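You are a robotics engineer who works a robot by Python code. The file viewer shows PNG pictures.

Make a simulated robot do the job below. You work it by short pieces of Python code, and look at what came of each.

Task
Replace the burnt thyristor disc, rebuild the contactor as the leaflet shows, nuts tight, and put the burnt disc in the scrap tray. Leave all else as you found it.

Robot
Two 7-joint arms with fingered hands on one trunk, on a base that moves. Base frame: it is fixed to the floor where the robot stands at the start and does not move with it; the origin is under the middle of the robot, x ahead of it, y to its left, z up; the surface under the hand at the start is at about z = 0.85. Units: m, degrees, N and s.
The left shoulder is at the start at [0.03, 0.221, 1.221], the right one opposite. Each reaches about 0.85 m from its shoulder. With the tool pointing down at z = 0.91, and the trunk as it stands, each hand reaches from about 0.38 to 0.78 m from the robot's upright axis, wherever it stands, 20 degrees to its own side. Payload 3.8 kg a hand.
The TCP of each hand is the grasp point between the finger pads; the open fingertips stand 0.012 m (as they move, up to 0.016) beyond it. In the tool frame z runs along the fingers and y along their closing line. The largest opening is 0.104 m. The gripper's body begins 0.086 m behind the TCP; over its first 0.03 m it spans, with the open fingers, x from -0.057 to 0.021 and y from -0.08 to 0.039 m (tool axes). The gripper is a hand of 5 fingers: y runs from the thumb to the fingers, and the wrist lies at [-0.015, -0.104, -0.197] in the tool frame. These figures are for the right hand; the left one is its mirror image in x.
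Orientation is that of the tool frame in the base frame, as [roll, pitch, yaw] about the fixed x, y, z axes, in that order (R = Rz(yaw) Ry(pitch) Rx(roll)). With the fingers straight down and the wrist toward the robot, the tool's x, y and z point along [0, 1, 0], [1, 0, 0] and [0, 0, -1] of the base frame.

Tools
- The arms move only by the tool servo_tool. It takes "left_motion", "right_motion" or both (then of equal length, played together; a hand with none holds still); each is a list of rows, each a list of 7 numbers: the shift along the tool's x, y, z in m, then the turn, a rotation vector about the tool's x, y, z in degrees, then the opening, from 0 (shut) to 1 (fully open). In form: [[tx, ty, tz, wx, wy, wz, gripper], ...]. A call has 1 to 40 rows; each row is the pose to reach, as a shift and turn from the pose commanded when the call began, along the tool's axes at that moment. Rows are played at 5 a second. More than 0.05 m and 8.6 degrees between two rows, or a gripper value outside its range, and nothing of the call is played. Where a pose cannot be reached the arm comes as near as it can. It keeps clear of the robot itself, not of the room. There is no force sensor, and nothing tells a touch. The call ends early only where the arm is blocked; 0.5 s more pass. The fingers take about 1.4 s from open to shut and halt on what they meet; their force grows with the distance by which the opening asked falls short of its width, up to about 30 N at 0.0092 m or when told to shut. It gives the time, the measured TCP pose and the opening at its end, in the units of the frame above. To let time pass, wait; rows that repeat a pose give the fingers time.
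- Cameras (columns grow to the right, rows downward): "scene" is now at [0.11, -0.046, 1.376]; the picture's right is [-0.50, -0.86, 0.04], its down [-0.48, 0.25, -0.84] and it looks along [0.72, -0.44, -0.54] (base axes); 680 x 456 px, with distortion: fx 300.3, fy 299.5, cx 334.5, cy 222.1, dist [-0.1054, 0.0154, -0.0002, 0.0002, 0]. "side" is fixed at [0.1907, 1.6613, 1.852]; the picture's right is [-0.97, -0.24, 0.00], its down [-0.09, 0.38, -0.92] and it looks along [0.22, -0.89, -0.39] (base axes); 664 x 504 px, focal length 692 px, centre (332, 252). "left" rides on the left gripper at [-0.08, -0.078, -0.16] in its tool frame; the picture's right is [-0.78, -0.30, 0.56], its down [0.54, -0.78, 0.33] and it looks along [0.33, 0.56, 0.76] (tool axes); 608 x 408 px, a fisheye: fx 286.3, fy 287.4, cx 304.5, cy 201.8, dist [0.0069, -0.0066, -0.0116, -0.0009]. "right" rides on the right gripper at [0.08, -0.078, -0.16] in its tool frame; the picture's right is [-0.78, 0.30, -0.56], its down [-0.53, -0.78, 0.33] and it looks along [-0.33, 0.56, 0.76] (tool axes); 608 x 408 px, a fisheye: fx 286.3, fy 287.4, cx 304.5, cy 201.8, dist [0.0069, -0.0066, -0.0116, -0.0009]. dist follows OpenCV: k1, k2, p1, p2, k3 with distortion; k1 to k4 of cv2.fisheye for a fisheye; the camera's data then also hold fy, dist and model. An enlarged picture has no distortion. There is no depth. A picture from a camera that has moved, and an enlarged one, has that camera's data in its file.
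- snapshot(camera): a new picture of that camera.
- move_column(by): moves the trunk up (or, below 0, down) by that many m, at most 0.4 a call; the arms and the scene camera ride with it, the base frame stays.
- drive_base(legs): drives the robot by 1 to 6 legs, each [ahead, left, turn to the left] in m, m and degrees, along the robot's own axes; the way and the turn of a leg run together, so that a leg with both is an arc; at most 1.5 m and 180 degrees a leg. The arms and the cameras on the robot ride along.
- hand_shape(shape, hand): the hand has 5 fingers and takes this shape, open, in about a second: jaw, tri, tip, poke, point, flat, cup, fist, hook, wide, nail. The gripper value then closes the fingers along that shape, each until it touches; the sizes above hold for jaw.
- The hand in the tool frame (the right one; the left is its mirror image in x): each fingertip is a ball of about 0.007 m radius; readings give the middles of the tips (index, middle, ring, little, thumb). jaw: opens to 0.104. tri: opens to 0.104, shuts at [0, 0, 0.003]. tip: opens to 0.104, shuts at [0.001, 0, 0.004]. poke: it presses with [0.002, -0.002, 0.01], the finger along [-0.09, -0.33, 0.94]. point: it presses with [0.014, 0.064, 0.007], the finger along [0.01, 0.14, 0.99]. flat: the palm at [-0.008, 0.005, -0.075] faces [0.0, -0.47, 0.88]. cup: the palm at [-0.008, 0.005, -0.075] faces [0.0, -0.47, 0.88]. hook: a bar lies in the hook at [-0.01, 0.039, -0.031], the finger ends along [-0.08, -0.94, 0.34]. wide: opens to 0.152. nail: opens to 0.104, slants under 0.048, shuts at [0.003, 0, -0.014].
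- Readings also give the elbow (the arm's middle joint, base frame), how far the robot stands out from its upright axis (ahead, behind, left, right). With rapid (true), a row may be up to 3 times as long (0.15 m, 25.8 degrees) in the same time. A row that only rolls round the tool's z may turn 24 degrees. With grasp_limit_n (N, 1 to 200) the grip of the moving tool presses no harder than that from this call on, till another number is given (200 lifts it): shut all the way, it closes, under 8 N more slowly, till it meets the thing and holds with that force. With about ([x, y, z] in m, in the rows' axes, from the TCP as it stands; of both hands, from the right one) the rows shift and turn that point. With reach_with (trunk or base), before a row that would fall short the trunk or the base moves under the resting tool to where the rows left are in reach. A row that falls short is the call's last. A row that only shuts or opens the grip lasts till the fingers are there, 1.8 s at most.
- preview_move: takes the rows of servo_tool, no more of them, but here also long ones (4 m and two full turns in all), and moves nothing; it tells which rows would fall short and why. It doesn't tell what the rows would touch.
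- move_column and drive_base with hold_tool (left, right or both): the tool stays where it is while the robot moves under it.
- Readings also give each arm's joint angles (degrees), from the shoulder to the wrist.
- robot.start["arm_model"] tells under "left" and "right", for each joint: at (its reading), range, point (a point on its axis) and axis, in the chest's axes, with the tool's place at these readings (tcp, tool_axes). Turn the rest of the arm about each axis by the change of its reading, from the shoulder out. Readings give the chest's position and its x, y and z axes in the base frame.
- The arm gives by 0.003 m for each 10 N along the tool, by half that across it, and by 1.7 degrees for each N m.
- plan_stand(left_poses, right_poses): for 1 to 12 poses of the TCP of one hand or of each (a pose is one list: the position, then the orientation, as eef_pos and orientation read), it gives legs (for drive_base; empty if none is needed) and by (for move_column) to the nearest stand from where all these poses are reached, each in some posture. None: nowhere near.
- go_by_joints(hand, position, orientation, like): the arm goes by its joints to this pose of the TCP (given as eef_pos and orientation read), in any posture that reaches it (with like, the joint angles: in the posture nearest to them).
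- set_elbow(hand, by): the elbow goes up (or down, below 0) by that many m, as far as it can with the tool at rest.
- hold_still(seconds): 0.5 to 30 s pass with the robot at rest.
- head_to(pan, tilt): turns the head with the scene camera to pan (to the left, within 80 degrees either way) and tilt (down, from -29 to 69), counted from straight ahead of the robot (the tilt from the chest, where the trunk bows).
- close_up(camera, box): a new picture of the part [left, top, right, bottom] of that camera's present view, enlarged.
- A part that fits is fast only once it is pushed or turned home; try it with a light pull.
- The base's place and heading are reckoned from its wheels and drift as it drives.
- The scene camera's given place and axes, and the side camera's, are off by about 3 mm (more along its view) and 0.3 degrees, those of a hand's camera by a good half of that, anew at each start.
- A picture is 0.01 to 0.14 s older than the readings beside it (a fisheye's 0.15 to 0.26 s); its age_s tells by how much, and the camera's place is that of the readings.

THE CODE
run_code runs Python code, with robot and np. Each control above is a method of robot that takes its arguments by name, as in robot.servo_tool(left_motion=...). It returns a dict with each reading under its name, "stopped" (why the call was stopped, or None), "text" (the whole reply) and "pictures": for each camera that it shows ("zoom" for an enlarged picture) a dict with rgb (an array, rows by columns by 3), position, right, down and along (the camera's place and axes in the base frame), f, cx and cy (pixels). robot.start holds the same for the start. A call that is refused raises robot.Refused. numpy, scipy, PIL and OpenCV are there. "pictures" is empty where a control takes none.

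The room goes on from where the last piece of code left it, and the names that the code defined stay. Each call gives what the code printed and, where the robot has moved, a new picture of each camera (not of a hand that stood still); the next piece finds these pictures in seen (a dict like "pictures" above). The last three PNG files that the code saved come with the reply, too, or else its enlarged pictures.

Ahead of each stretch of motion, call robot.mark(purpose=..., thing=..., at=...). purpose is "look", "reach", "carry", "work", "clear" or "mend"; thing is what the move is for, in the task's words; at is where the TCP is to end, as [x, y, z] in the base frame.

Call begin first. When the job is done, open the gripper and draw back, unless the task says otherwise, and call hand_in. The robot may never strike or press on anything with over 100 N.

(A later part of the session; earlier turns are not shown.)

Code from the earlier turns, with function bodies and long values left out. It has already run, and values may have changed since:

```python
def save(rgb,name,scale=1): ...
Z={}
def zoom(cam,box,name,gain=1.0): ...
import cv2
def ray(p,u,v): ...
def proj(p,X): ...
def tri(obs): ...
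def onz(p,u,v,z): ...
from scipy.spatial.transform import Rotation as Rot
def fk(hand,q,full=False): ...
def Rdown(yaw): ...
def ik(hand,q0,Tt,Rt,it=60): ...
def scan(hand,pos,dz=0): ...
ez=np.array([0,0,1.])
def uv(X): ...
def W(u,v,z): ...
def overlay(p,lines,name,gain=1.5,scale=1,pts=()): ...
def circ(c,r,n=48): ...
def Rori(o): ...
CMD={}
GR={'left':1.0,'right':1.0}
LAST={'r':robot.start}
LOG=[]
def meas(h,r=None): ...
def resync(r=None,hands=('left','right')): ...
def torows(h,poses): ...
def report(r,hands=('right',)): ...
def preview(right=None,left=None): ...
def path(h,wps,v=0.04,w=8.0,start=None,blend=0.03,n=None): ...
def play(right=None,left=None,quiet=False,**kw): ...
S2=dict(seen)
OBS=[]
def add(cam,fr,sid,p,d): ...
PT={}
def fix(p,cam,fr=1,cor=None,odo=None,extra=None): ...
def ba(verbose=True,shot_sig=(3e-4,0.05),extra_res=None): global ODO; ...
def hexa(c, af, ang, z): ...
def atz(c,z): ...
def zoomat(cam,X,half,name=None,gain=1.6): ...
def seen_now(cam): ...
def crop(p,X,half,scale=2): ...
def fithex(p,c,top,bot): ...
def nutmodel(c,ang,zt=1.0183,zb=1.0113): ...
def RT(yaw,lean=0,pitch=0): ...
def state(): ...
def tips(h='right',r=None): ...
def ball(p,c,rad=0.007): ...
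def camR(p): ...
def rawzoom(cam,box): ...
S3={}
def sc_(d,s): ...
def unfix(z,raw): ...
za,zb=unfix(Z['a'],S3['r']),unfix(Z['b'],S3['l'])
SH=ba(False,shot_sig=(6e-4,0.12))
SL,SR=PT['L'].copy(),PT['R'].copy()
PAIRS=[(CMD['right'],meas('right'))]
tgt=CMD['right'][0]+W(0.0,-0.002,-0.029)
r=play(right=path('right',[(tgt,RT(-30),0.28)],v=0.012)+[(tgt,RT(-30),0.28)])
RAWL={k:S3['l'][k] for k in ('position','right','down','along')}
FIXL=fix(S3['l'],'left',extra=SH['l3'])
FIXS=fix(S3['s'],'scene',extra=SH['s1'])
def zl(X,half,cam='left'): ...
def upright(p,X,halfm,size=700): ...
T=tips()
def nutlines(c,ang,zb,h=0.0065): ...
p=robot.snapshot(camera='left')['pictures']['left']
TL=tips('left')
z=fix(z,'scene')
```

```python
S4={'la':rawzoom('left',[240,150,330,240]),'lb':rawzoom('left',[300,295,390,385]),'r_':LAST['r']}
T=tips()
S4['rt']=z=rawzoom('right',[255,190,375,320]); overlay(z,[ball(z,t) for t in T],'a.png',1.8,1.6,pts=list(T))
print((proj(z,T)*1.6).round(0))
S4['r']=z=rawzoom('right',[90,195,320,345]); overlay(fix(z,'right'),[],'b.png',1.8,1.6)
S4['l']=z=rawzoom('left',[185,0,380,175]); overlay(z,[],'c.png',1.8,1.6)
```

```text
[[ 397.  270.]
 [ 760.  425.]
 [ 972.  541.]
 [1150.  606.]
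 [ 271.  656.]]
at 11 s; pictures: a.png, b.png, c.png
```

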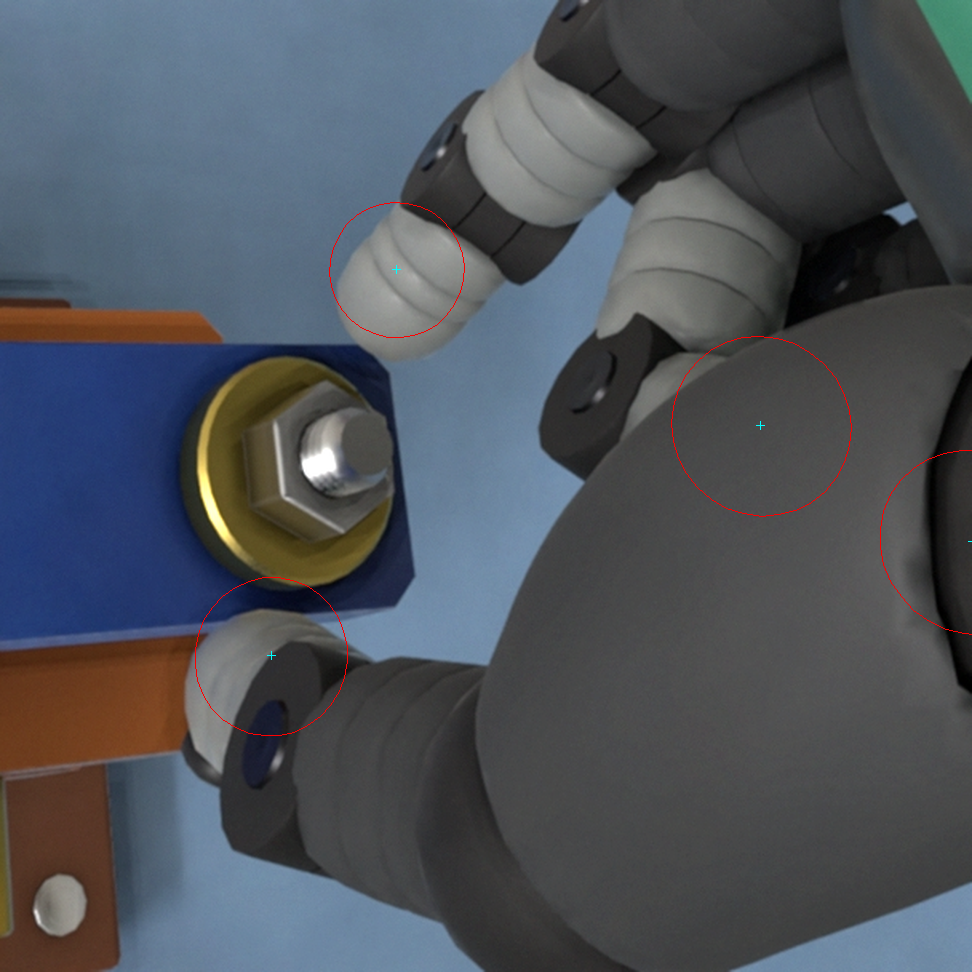

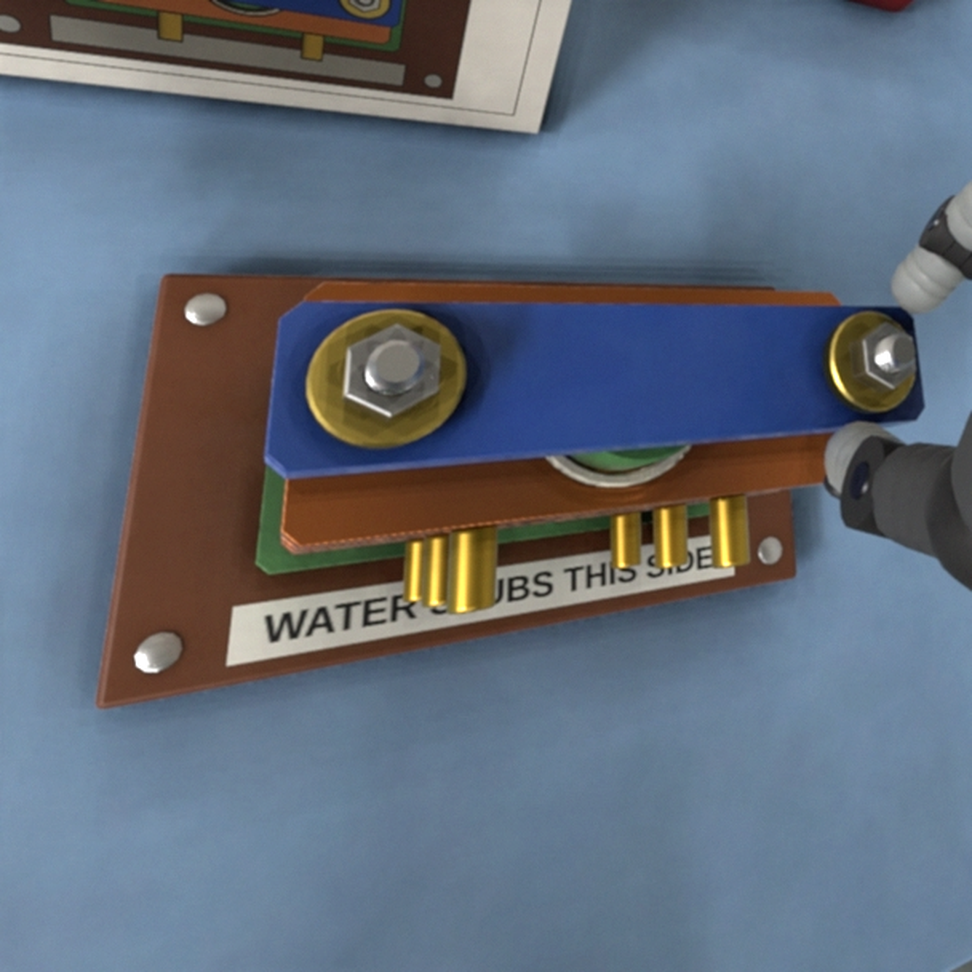

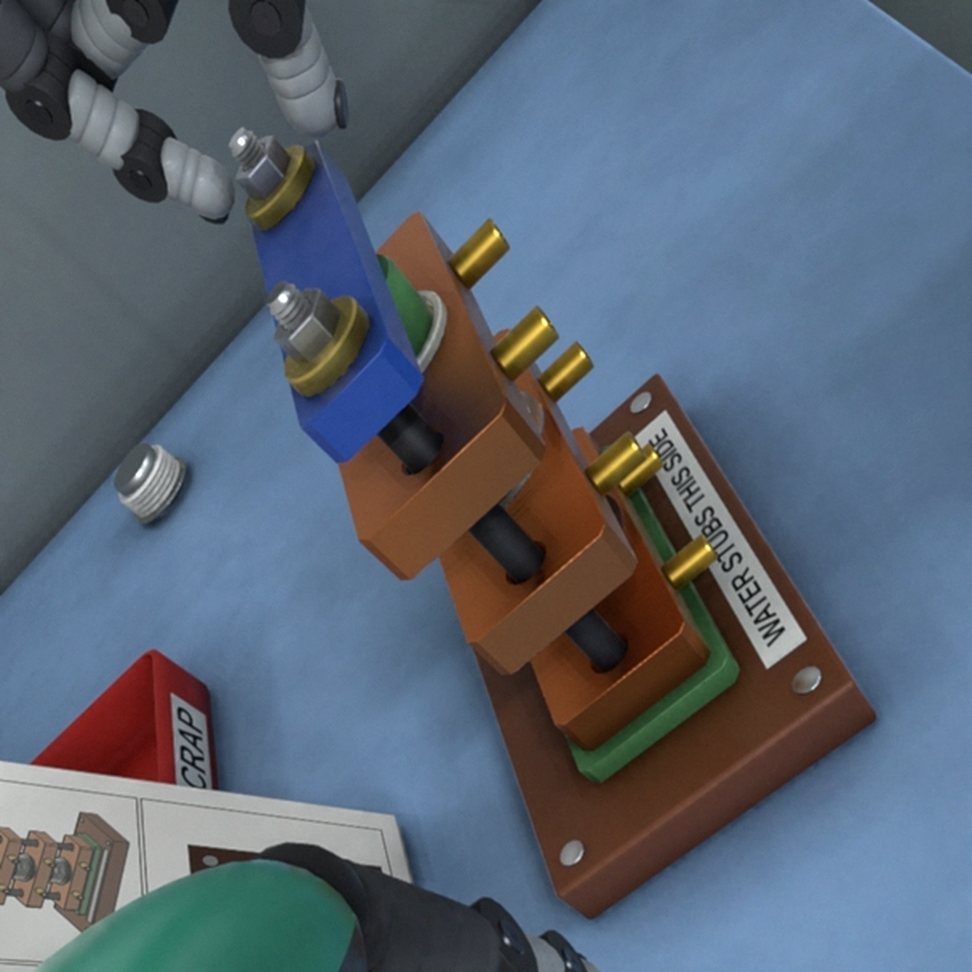

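```python
OBS[:]=[o for o in OBS if o[2] not in ('l3','r3')]
add('left',1,'l4',S4['l'],sc_(dict(L=(282,293),R=(240,138),rFL=(807,679),rFR=(640,402),rBL=(571,853),idx=(208,192),thb=(312,108)),1.6))
add('right',1,'r4',S4['r'],sc_(dict(L=(395,363),R=(904,349),rFL=(158,652),rFR=(769,551),rBL=(205,309)),1.6))
add('right',1,'r4',S4['rt'],sc_(dict(R=(367,446),idx=(403,295),thb=(266,692)),1.6))
qa=proj(S4['la'],TL); qb=proj(S4['lb'],TL)
add('left',1,'l4',S4['la'],dict(Li=qa[0]+[1,0],Lm=qa[1]+[-2,-3],Lr=qa[2]+[-2,-1])); add('left',1,'l4',S4['lb'],dict(Lt=qb[4]+[7,4]))
zs=rawzoom('scene',[100,215,215,290]); add('scene',1,'s1',zs,dict(Lt=(160,362),Li=(590,265)))
zs2=rawzoom('scene',[320,190,370,240]); f2=dict(zs2); f2.update({k:FIXS[k] for k in ('position','right','down','along')})
o,d=ray(Z['c'],330,585); add('scene',1,'s1',zs2,dict(thb=proj(f2,o+0.4*d)[0]))
KN=dict(idx=T[0],thb=T[4],Li=TL[0],Lm=TL[1],Lr=TL[2],Lt=TL[4]); PT.update({k:v.copy() for k,v in KN.items()})
def xres(C,P,SH):
    return np.concatenate([(P[k]-v)/0.0009 for k,v in KN.items()])
SH=ba(shot_sig=(6e-4,0.1),extra_res=xres)
print({k:(uv(PT[k])-uv(v))*1000 for k,v in KN.items()})
```

```text
('scene', 0, 's0') {'L': (-0.8, 0.8), 'R': (0.7, 0.7)}
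('side', 0, 'd0') {'L': (0.2, -0.3), 'R': (-0.0, 0.6)}
('right', 0, 'r0') {'L': (1.2, -0.6), 'R': (-0.6, -0.1)}
('left', 0, 'l0') {'L': (1.8, 1.3), 'R': (-0.9, -0.4), 'rFL': (0.1, -0.6), 'rFR': (-0.6, 0.0), 'rBL': (-0.1, -0.4)}
('scene', 0, 's0') {'rFL': (-0.2, 1.0), 'rFR': (-0.6, 0.4), 'rBL': (-0.3, 0.3), 'rBR': (0.0, 0.1), 's1L': (0.4, -0.8), 's1R': (0.7, -0.9), 's2L': (0.5, -0.4), 's2R': (-0.4, -0.1), 's3L': (-0.3, -1.0), 's3R': (0.4, -0.4)}
('side', 0, 'd0') {'rFL': (0.6, -0.1), 'rFR': (0.1, 0.1), 'rBL': (-0.2, 0.0), 's1L': (-0.4, 0.3), 's1R': (-0.4, 0.4), 's2L': (0.0, -0.5), 's2R': (-0.1, -0.1), 's3L': (0.2, -0.7)}
('right', 0, 'r0') {'rFL': (0.3, -0.8), 'rFR': (-0.7, -0.5), 'rBR': (0.0, -0.1), 's1L': (-0.8, 0.5), 's1R': (-0.9, 0.3), 's2L': (0.3, 0.4), 's2R': (0.2, 0.0), 's3L': (0.2, 1.3), 's3R': (0.1, -0.1)}
('scene', 0, 's0') {'FLt': (0.1, -0.6), 'BLt': (-0.3, 0.5), 'BRt': (0.0, -0.6), 'FRt': (0.1, 0.7)}
('left', 0, 'l0') {'FLt': (-0.4, -0.2), 'BLt': (0.3, -0.3), 'BRt': (-0.1, -0.0), 'FRt': (0.3, 0.4)}
('side', 0, 'd0') {'FLt': (0.8, 0.7), 'BLt': (-0.1, -0.4), 'BRt': (0.5, 0.6), 'FRt': (-1.1, -0.8)}
('scene', 1, 's1') {'L': (0.3, 1.2), 'R': (-0.2, 0.4), 'rBL': (0.2, 0.2), 's3L': (-0.9, 0.9), 's3R': (-0.3, 0.4), 's2L': (-0.8, 0.9), 's2R': (0.3, 0.3)}
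('left', 1, 'l1') {'L': (-0.6, 0.8), 'R': (-0.8, -1.1), 'rFR': (0.8, -0.2)}
('right', 1, 'r1') {'L': (-1.0, -0.6), 'R': (-0.5, 1.7), 'rFL': (0.8, -1.5), 'rFR': (1.4, -0.4)}
('scene', 1, 's1') {'L': (0.6, 0.8), 'rFL': (-0.0, -0.2), 'rFR': (-0.4, -0.7), 'rBL': (0.1, -0.3)}
('left', 1, 'l4') {'L': (-2.9, 0.4), 'R': (-0.9, 0.3), 'rFL': (-1.1, 0.6), 'rFR': (0.4, 0.9), 'rBL': (-0.6, -0.2), 'idx': (1.8, -0.9), 'thb': (2.3, -0.2)}
('right', 1, 'r4') {'L': (1.4, 0.9), 'R': (0.4, 0.8), 'rFL': (-0.0, 1.8), 'rFR': (1.5, -0.4), 'rBL': (-0.0, 0.3)}
('right', 1, 'r4') {'R': (-0.0, -0.7), 'idx': (-0.3, -1.0), 'thb': (-1.0, 0.2)}
('left', 1, 'l4') {'Li': (0.1, -0.1), 'Lm': (0.1, -0.0), 'Lr': (0.1, -0.1)}
('left', 1, 'l4') {'Lt': (0.2, 0.2)}
('scene', 1, 's1') {'Lt': (0.4, -0.6), 'Li': (-0.1, -0.1)}
('scene', 1, 's1') {'thb': (0.6, -2.1)}
cost 45.079107407485075 odo [ 0.0001 -0.0063 -0.0142]
scene [1.3748 0.2507 2.3734] [-0.1626  0.1464  0.0812]
side [ 0.9384 -0.8942  0.6537] [ 0.16   -0.0197  0.0086]
left [-1.1934 -0.4177  2.1542] [-0.0759  0.0467 -0.1145]
right [ 0.1932 -0.9436  0.4704] [ 0.1516 -0.0376 -0.0783]
BLt [0.5724 0.2893 0.862 ] [0.8 0.6 0.7]
BRt [0.572  0.2099 0.8621] [0.7 0.5 0.6]
FLt [0.5211 0.2888 0.8627] [0.9 0.6 0.7]
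FRt [0.5211 0.2104 0.8621] [0.8 0.6 0.7]
L [0.676  0.0575 1.0242] [0.4 0.5 0.5]
Li [0.6954 0.2076 0.952 ] [0.4 0.5 0.5]
Lm [0.7128 0.208  0.951 ] [0.4 0.7 0.7]
Lr [0.7287 0.2077 0.9549] [0.4 0.7 0.7]
Lt [0.6973 0.3255 0.9522] [0.5 0.5 0.7]
R [ 0.6758 -0.0385  1.0242] [0.5 0.5 0.5]
idx [ 0.6923 -0.0488  1.019 ] [0.5 0.6 0.6]
rBL [0.7203 0.0932 0.8715] [0.5 0.5 0.7]
rBR [ 0.7203 -0.0745  0.8713] [1.3 0.7 1.4]
rFL [0.6321 0.0934 0.8716] [0.5 0.5 0.6]
rFR [ 0.6321 -0.0746  0.8713] [0.6 0.6 0.7]
s1L [0.6356 0.0377 0.8866] [0.6 0.6 0.7]
s1R [ 0.6355 -0.0184  0.8863] [0.6 0.6 0.7]
s2L [0.6357 0.0373 0.9286] [0.5 0.5 0.6]
s2R [ 0.636  -0.0183  0.9285] [0.5 0.6 0.7]
s3L [0.6358 0.0377 0.9703] [0.5 0.5 0.6]
s3R [ 0.6361 -0.0184  0.97  ] [0.6 0.6 0.7]
thb [ 0.6545 -0.0277  1.0186] [0.5 0.5 0.5]
{'idx': array([-1.1624, -0.5792,  0.4795]), 'thb': array([-1.7075, -0.1771, -0.8863]), 'Li': array([ 0.6292,  0.2339, -0.0757]), 'Lm': array([ 0.5234, -0.033 ,  0.3326]), 'Lr': array([0.5055, 0.1798, 0.2045]), 'Lt': array([-0.2689, -0.1507,  0.3332])}
at 11 s; pictures: 089_zoom.png, 090_zoom.png
```

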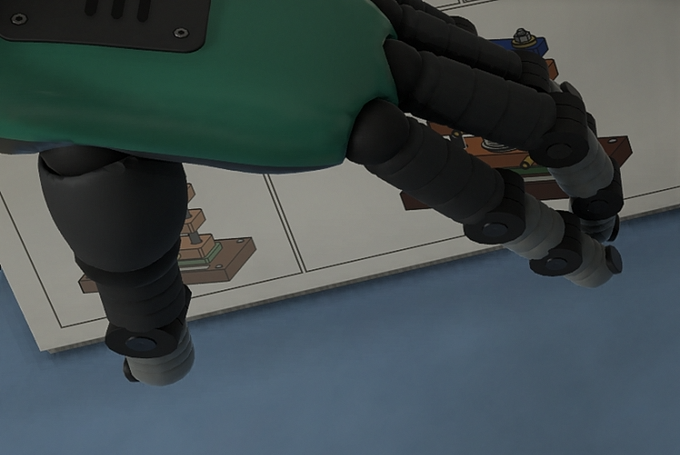

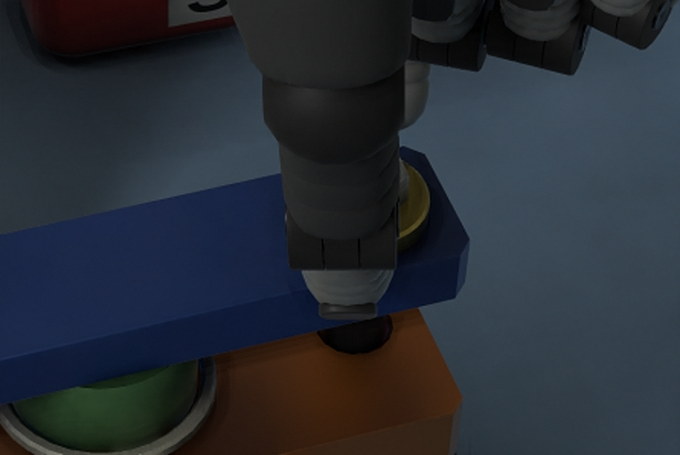

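```python
SL,SR=PT['L'].copy(),PT['R'].copy(); ZT=1.0242; ZW=ZT-0.012
FIXL=fix(S4['l'],'left',extra=SH['l4']); FIXS=fix(S3['s'],'scene',extra=SH['s1'])
mid=(PT['idx']+PT['thb'])/2
CMD['right']=(mid+0.0038*ez,CMD['right'][1]); PAIRS=[]
ZG=1.0228
c=atz(SR,ZG)
robot.mark(purpose='work',thing='right nut',at=list(c))
r=play(right=[(c,RT(-30),0.24),(c,RT(-30),0.0),(c,RT(-30),0.0)])
print(r['right_fingertips'])
def look3(X,ang=None,zb=None,c=None,gain=1.8):
    T=tips(); ex=[] if ang is None else nutlines(c,ang,zb)
    z=upright(zl(X,30),X,0.025,600); Z['a']=z; overlay(z,ex,'a.png',gain,pts=[SR,SL])
    z=zoomat('right',X,45); Z['b']=z; overlay(z,[],'b.png',gain,pts=[SR,SL])
    z=upright(zl(X,25,'scene'),X,0.025,600); Z['c']=z; overlay(z,ex,'c.png',gain,pts=[SR,SL])
look3(SR-0.005*ez,30,ZW,SR)
```

```text
t 12.7 stopped None out [0.5, 0.367, 0.516, 0.47]
right uvz [ 0.6762 -0.0369  1.0268] err mm [0.3753 1.6095 4.    ] rot err [-0.3  -0.1   0.11] w 0.0021 q [-46.0, 137.2, 50.9, 132.6, 69.7, -79.3, 117.7] elbow [ 0.4786 -0.2837  1.3567]
[[0.0024, 0.0055, 0.0031], [-0.0095, -0.0041, -0.0539], [-0.0257, -0.006, -0.0621], [-0.036, -0.0076, -0.0668], [0.0021, -0.0049, 0.001]]
at 13 s; pictures: scene, right, side, a.png, b.png, c.png
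```

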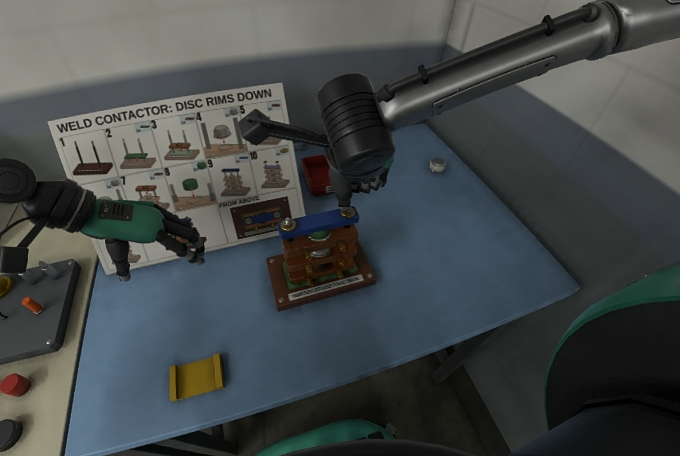

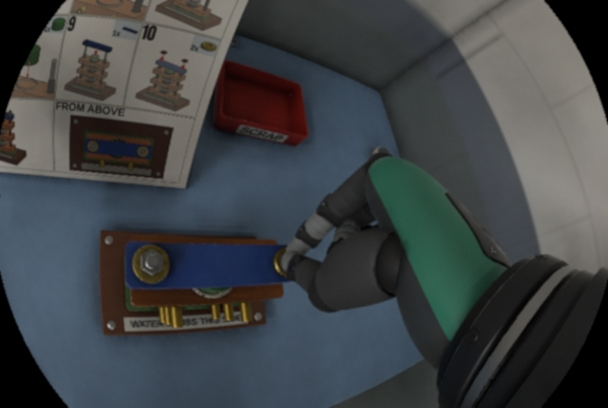

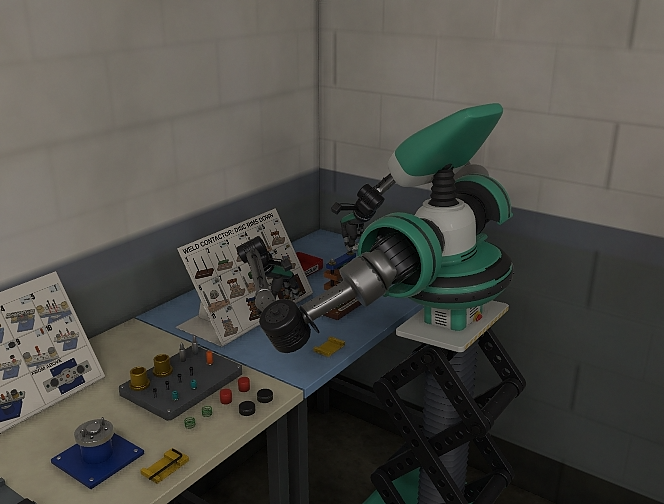

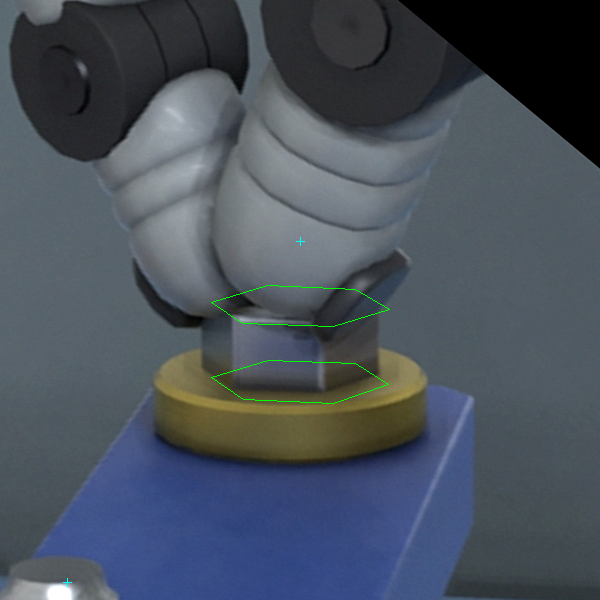

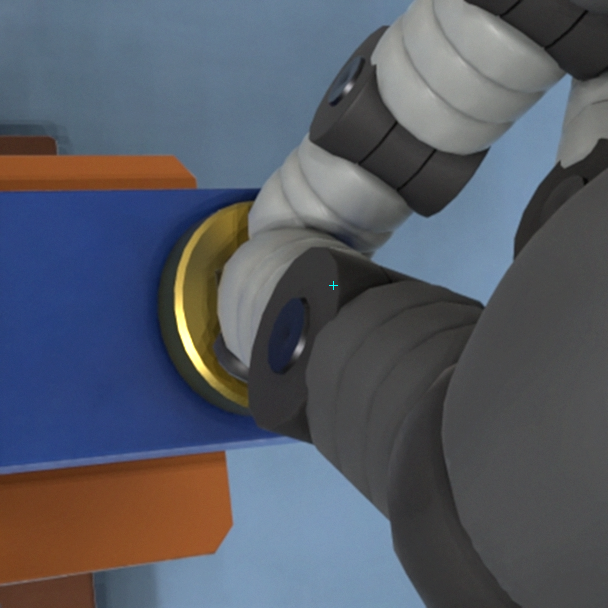

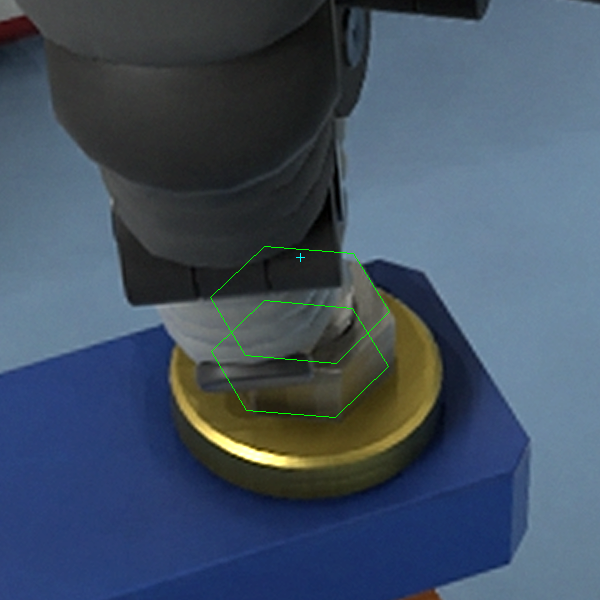

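```python
robot.mark(purpose='mend',thing='right nut',at=list(c-0.003*ez))
R0=RT(-30)
r=play(right=[(c,R0,0.21),(c-0.0005*ez,R0,0.16),(c-0.002*ez,R0,0.125),(c-0.003*ez,R0,0.08),(c-0.003*ez,R0,0.08)])
print(r['right_fingertips'])
look3(SR-0.005*ez)
```

```text
t 15.0 stopped None out [0.5, 0.367, 0.515, 0.471]
right uvz [ 0.6768 -0.0375  1.0241] err mm [0.965  0.9912 4.3   ] rot err [-0.3  -0.    0.21] w 0.0106 q [-46.2, 137.0, 50.6, 132.6, 69.3, -79.1, 117.9] elbow [ 0.4782 -0.284   1.3543]
[[0.0024, 0.0056, 0.0008], [-0.0089, -0.0043, -0.0559], [-0.0244, -0.0068, -0.063], [-0.0359, -0.0071, -0.0677], [0.0013, -0.0062, -0.0001]]
at 15 s; pictures: scene, right, side, a.png, b.png, c.png
```

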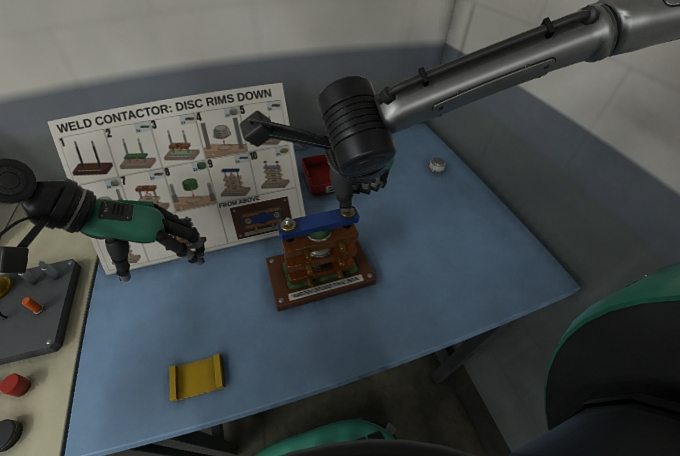

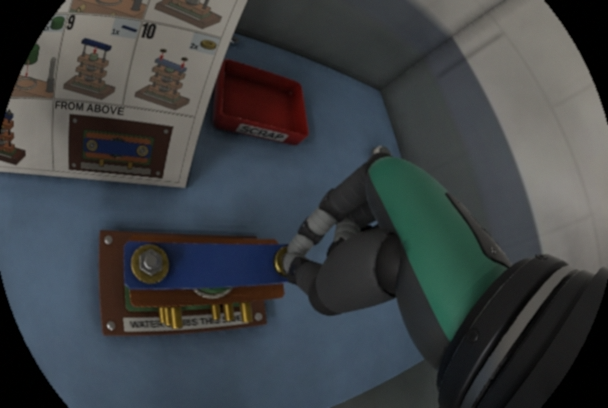

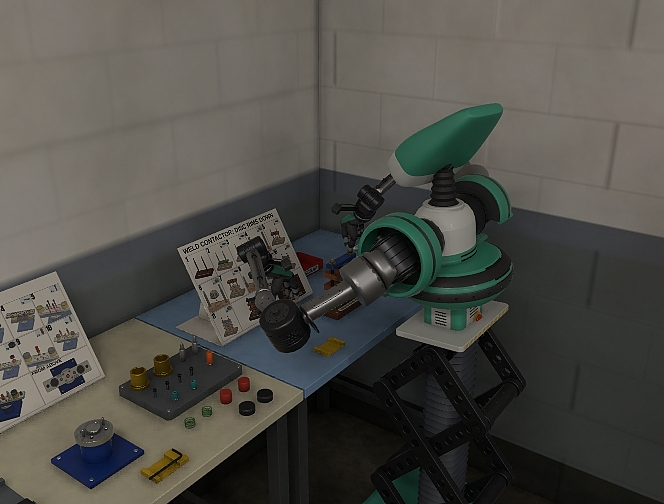

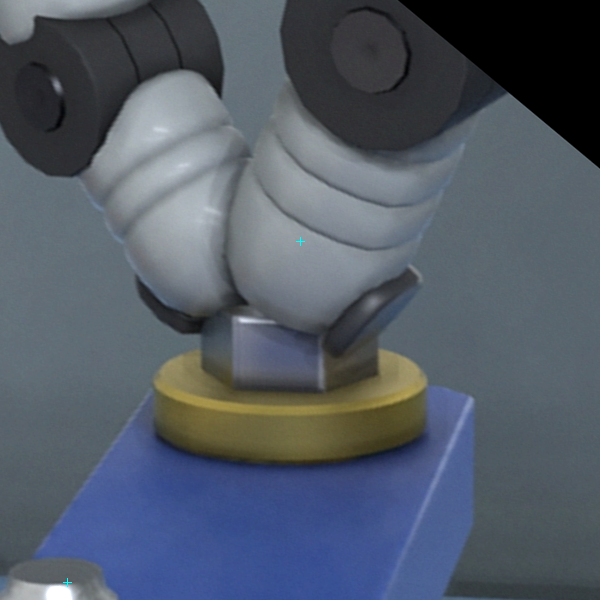

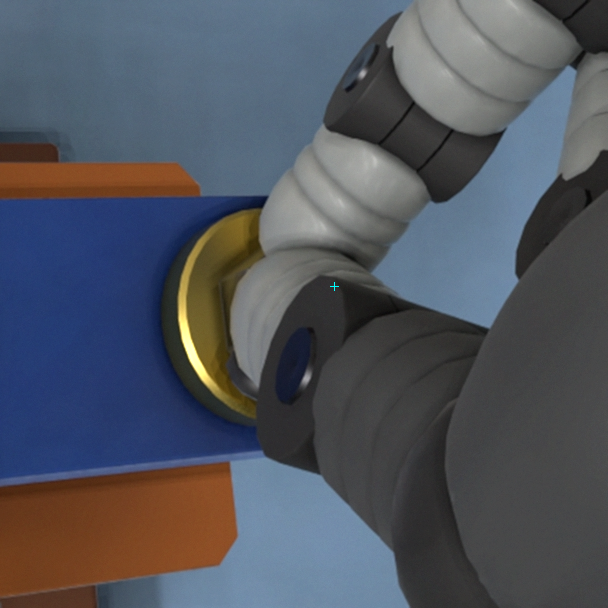

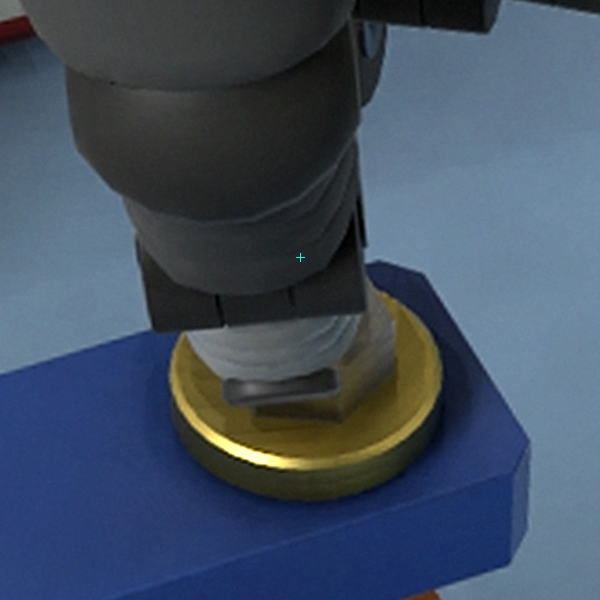

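```python
robot.mark(purpose='mend',thing='right nut',at=list(c+0.008*ez))
r=play(right=[(c+0.004*ez,R0,0.15),(c+0.008*ez,R0,0.3)],quiet=True)
r=robot.hand_shape(shape='nail',hand='right'); LAST['r']=r; GR['right']=1.0
print(r['right_fingertips'],r['right_gripper_width'])
r=play(right=[(c+0.008*ez,R0,0.23),(c+0.008*ez,R0,0.23)])
print(r['right_fingertips'])
def look3(X,ang=None,zb=None,c=None,gain=1.8,half=0.025,balls=False):
    T=tips(); ex=[] if ang is None else nutlines(c,ang,zb)
    z=upright(zl(X,half*1300),X,half,600); Z['a']=z; overlay(z,ex+([ball(z,T[0]),ball(z,T[4])] if balls else []),'a.png',gain,pts=[SR,SL])
    z=zoomat('right',X,half*1800); Z['b']=z; overlay(z,([ball(z,T[0]),ball(z,T[4])] if balls else []),'b.png',gain,pts=[SR,SL])
    z=upright(zl(X,half*1000,'scene'),X,half,600); Z['c']=z; overlay(z,ex,'c.png',gain,pts=[SR,SL])
look3(SR+0.008*ez,half=0.04,balls=True)
```

```text
[[-0.0005, 0.0575, 0.0019], [-0.0084, -0.0032, -0.0485], [-0.024, -0.0058, -0.0552], [-0.0374, -0.0079, -0.0623], [-0.0006, -0.0597, 0.0017]] 0.0917
t 19.2 stopped None out [0.501, 0.367, 0.515, 0.472]
right uvz [ 0.6757 -0.0396  1.0309] err mm [-0.1026 -1.0945  0.1   ] rot err [ 0.1  -0.2   0.11] w 0.0236 q [-45.3, 136.9, 51.1, 132.6, 70.8, -79.4, 116.9] elbow [ 0.4781 -0.2816  1.3556]
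[[0.0027, 0.0192, -0.0144], [-0.0077, -0.0045, -0.0466], [-0.0253, -0.0068, -0.0553], [-0.0355, -0.0079, -0.0626], [0.0018, -0.0192, -0.015]]
at 19 s; pictures: scene, right, side, a.png, b.png, c.png
```

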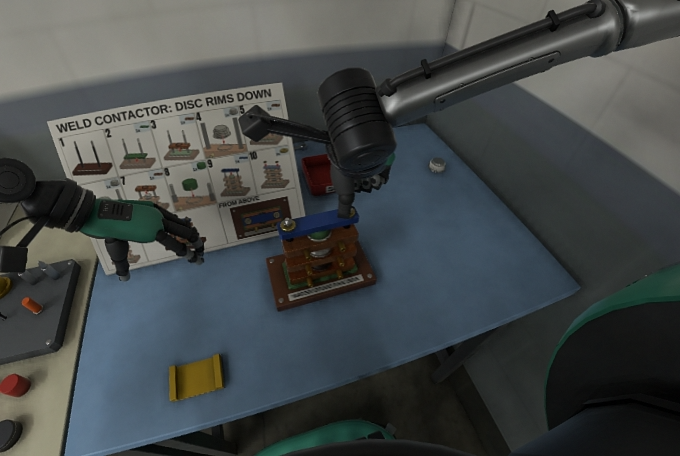

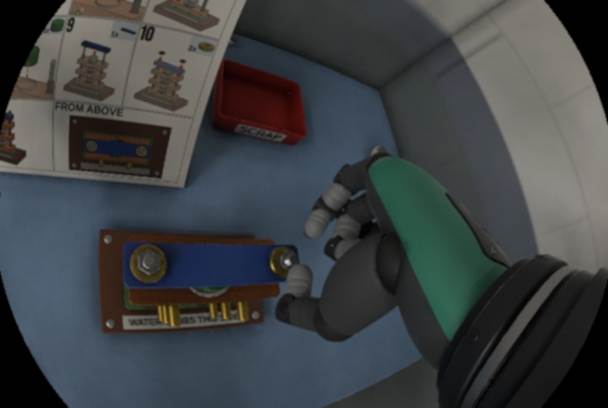

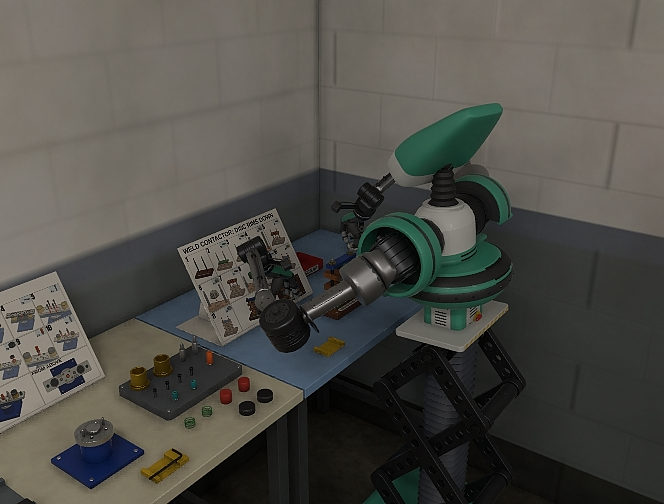

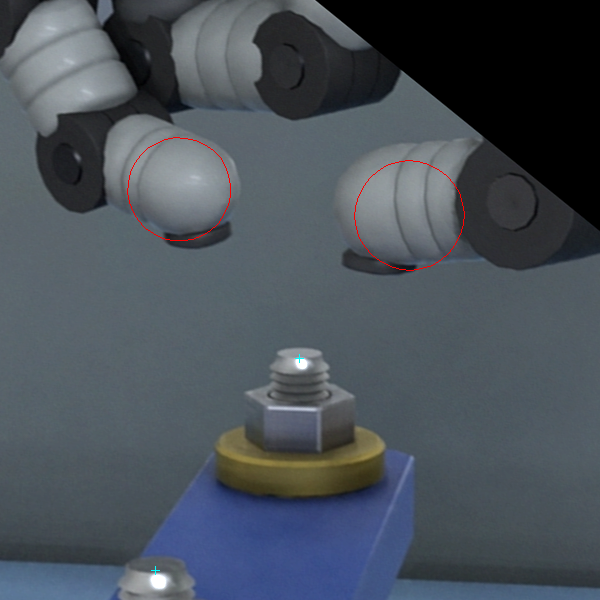

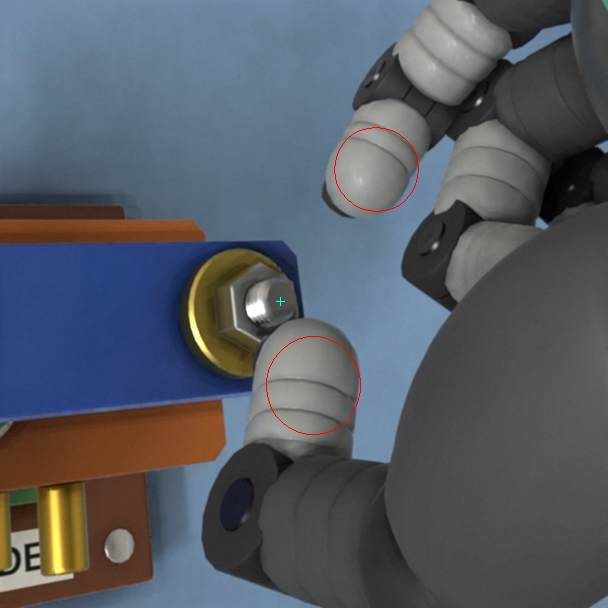

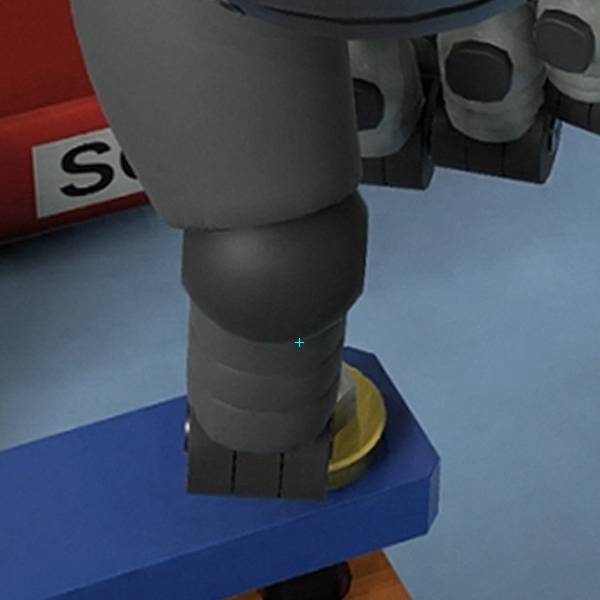

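```python
PIN=np.array([0.0025,0,-0.007])   # the nails' lower face, mid-pinch, in the tool frame
def NP(c,z,yaw,g):
    R=RT(yaw); return (atz(c,z)-R@PIN,R,g)
robot.mark(purpose='reach',thing='right nut',at=list(NP(SR,ZW,-30,0)[0]))
r=play(right=[NP(SR,ZW+0.016,-30,0.185),NP(SR,ZW+0.007,-30,0.185),NP(SR,ZW+0.002,-30,0.185),NP(SR,ZW+0.0002,-30,0.185)])
print(r['right_fingertips'])
z=upright(zl(SR-0.005*ez,32),SR-0.005*ez,0.025,600); overlay(z,[],'d.png',1.8)
r=play(right=[NP(SR,ZW+0.0002,-30,0),NP(SR,ZW+0.0002,-30,0)],grasp_limit_n=15)
print(r['right_fingertips'])
z=upright(zl(SR-0.005*ez,32),SR-0.005*ez,0.025,600); overlay(z,[],'a.png',1.8)
z=zoomat('right',SR-0.005*ez,45,'b',1.8)
```

```text
t 20.3 stopped None out [0.501, 0.367, 0.515, 0.469]
right uvz [ 0.6747 -0.0408  1.005 ] err mm [ 0.134  -0.1224 -0.4   ] rot err [ 0.   -0.2   0.11] w 0.0194 q [-47.9, 137.7, 48.7, 132.9, 66.7, -77.9, 119.8] elbow [ 0.4827 -0.2813  1.3502]
[[0.0026, 0.0175, -0.0139], [-0.0088, -0.0039, -0.0473], [-0.0245, -0.007, -0.0554], [-0.0371, -0.0077, -0.0615], [0.0019, -0.0168, -0.0151]]
t 22.0 stopped None out [0.502, 0.367, 0.515, 0.47]
right uvz [ 0.6754 -0.041   1.0053] err mm [ 0.79   -0.3862 -0.1   ] rot err [ 0.1  -0.2   0.11] w 0.0085 q [-47.8, 137.6, 48.7, 132.9, 66.7, -77.9, 119.7] elbow [ 0.4827 -0.2813  1.3502]
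[[0.0036, 0.0107, -0.0136], [-0.009, -0.0027, -0.0568], [-0.0246, -0.007, -0.0633], [-0.0361, -0.0069, -0.0673], [0.0025, -0.0125, -0.0151]]
at 22 s; pictures: scene, right, side, d.png, a.png, b.png
```

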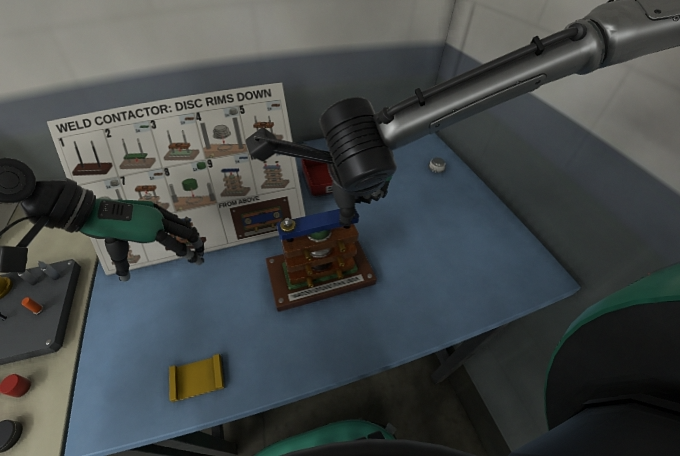

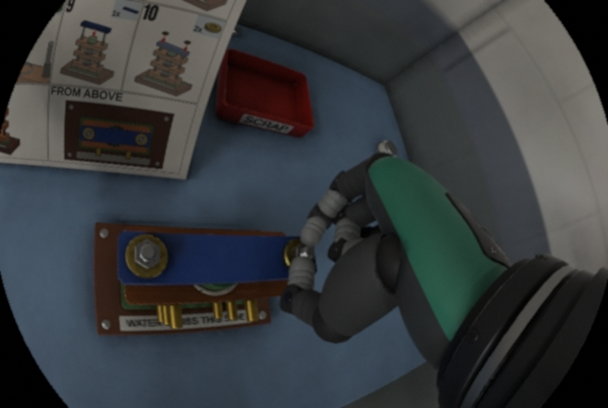

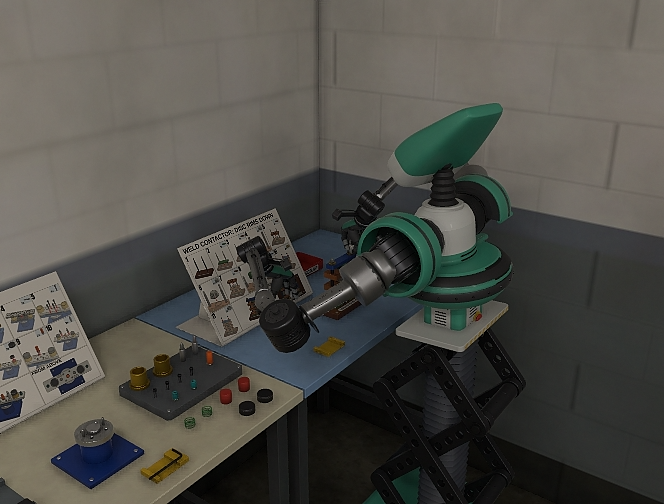

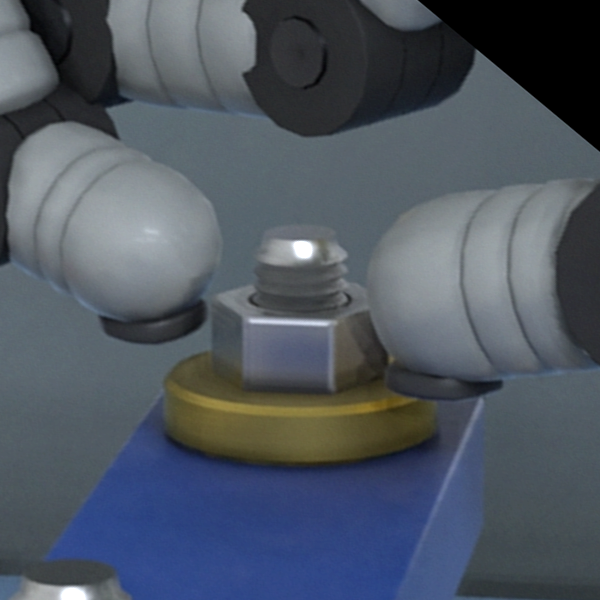

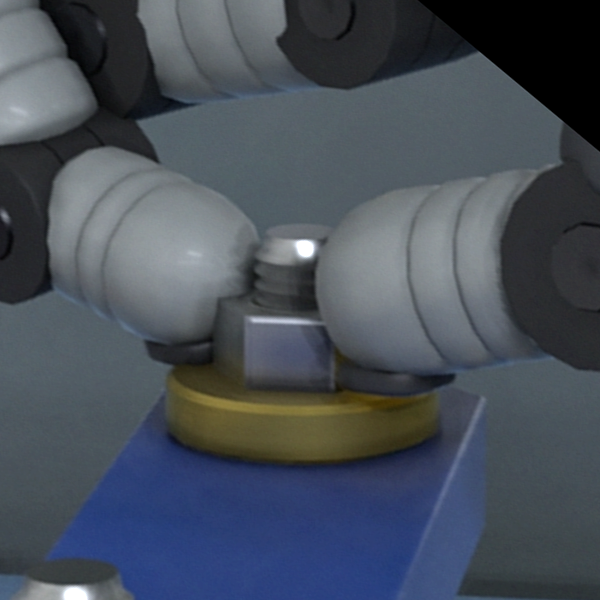

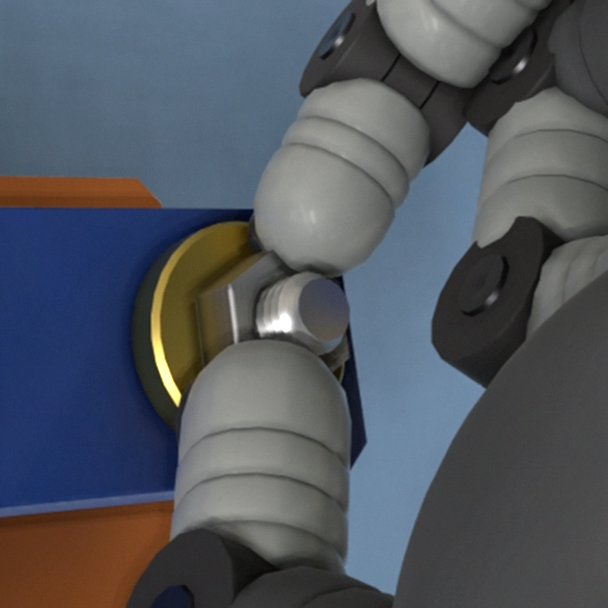

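```python
robot.mark(purpose='work',thing='right nut',at=list(NP(SR,ZW,0,0)[0]))
r=play(right=[NP(SR,ZW+0.0002,y,0) for y in (-30,-26,-19,-12,-5,0,0)],grasp_limit_n=25)
print(r['right_fingertips'])
look3(SR-0.005*ez)
```

```text
t 23.8 stopped None out [0.501, 0.367, 0.515, 0.523]
right uvz [ 0.676  -0.041   1.0065] err mm [0.1704 0.     1.1   ] rot err [-0.   -0.    0.21] w 0.007 q [-42.8, 124.6, 42.3, 136.9, 58.3, -59.6, 88.8] elbow [ 0.4395 -0.3289  1.3305]
[[0.0031, 0.0103, -0.0128], [-0.0095, -0.003, -0.0584], [-0.0249, -0.0037, -0.0658], [-0.0367, -0.0067, -0.0699], [0.0036, -0.013, -0.0153]]
at 24 s; pictures: scene, right, side, a.png, b.png, c.png
```

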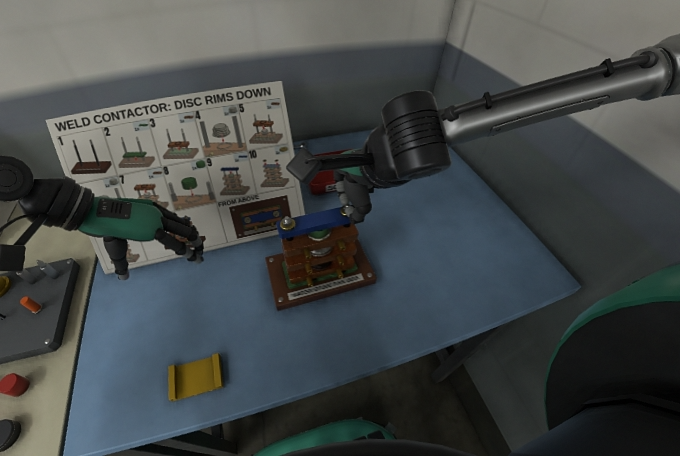

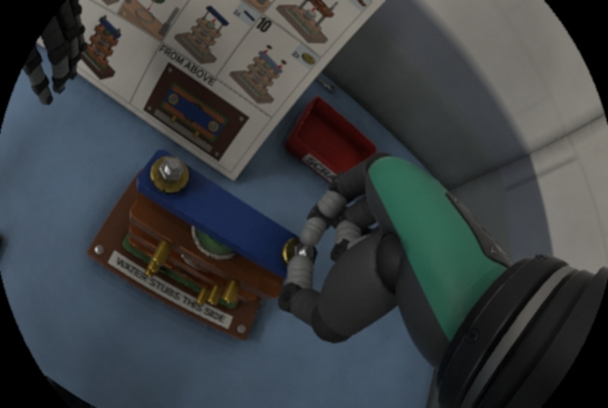

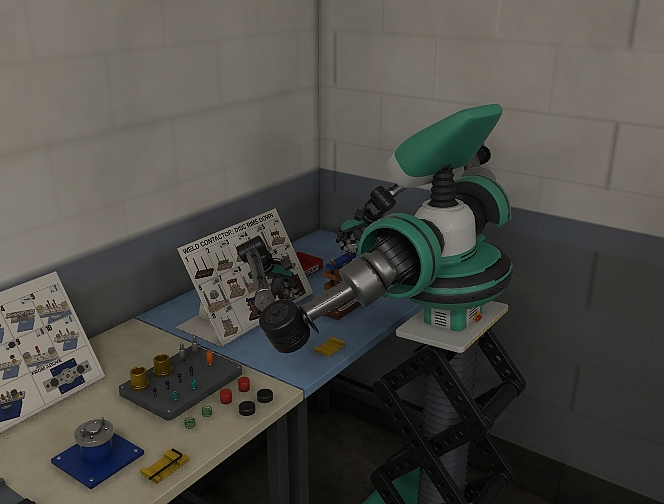

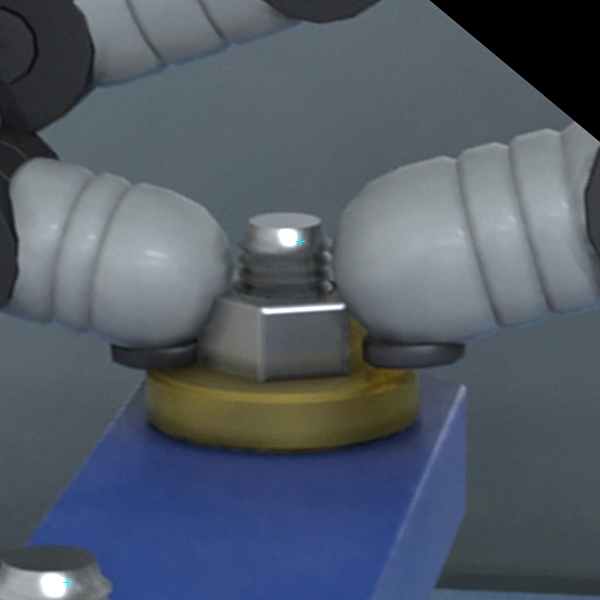

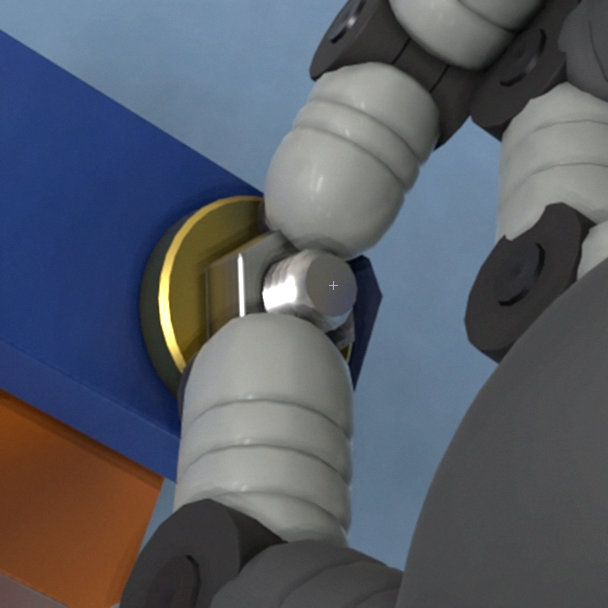

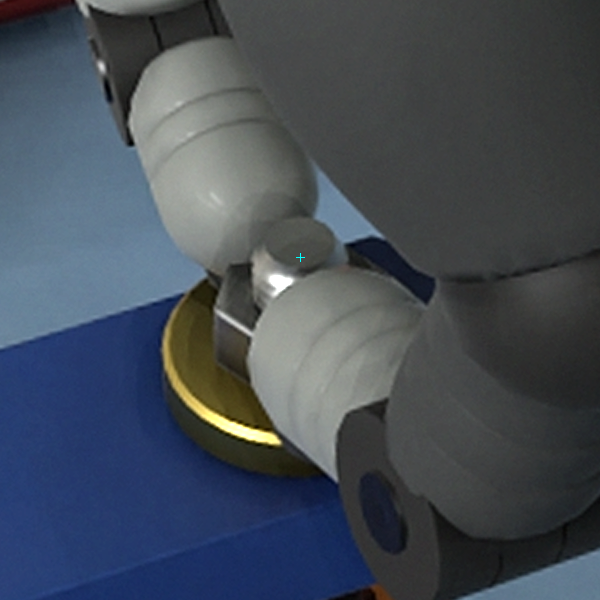

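```python
def ease(y0,y1,step):
    n=int(np.ceil(abs(y1-y0)/step+1)); ra=1.0; vm=1/(n-ra)
    f=lambda t: 0.5*vm*t*t if t<ra else (1-0.5*vm*(n-t)**2 if t>n-ra else vm*(t-0.5))
    return [y0+(y1-y0)*f(i) for i in range(1,n+1)]
P=[NP(SR,ZW+0.0003+0.00125*(y+30)/360,y,0) for y in ease(0,150,15)]
P+=[P[-1]]
try:
    r=play(right=P,grasp_limit_n=15)
    print(r['right_fingertips'])
    look3(SR-0.005*ez)
except robot.Refused as e: print('refused',e)
```

```text
t 26.3 stopped None out [0.575, 0.367, 0.515, 0.468]
right uvz [ 0.677  -0.0369  1.0064] err mm [-0.1132 -0.557   0.275 ] rot err [-0.1  -0.4  -0.09] w 0.0071 q [-66.0, 140.0, 59.3, 89.0, 141.5, -86.8, -114.2] elbow [ 0.5214 -0.2712  1.2888]
[[0.0045, 0.0098, -0.0139], [-0.0095, -0.003, -0.0584], [-0.0249, -0.0037, -0.0658], [-0.0367, -0.0067, -0.0699], [0.0018, -0.0127, -0.0158]]
at 26 s; pictures: scene, right, side, a.png, b.png, c.png
```

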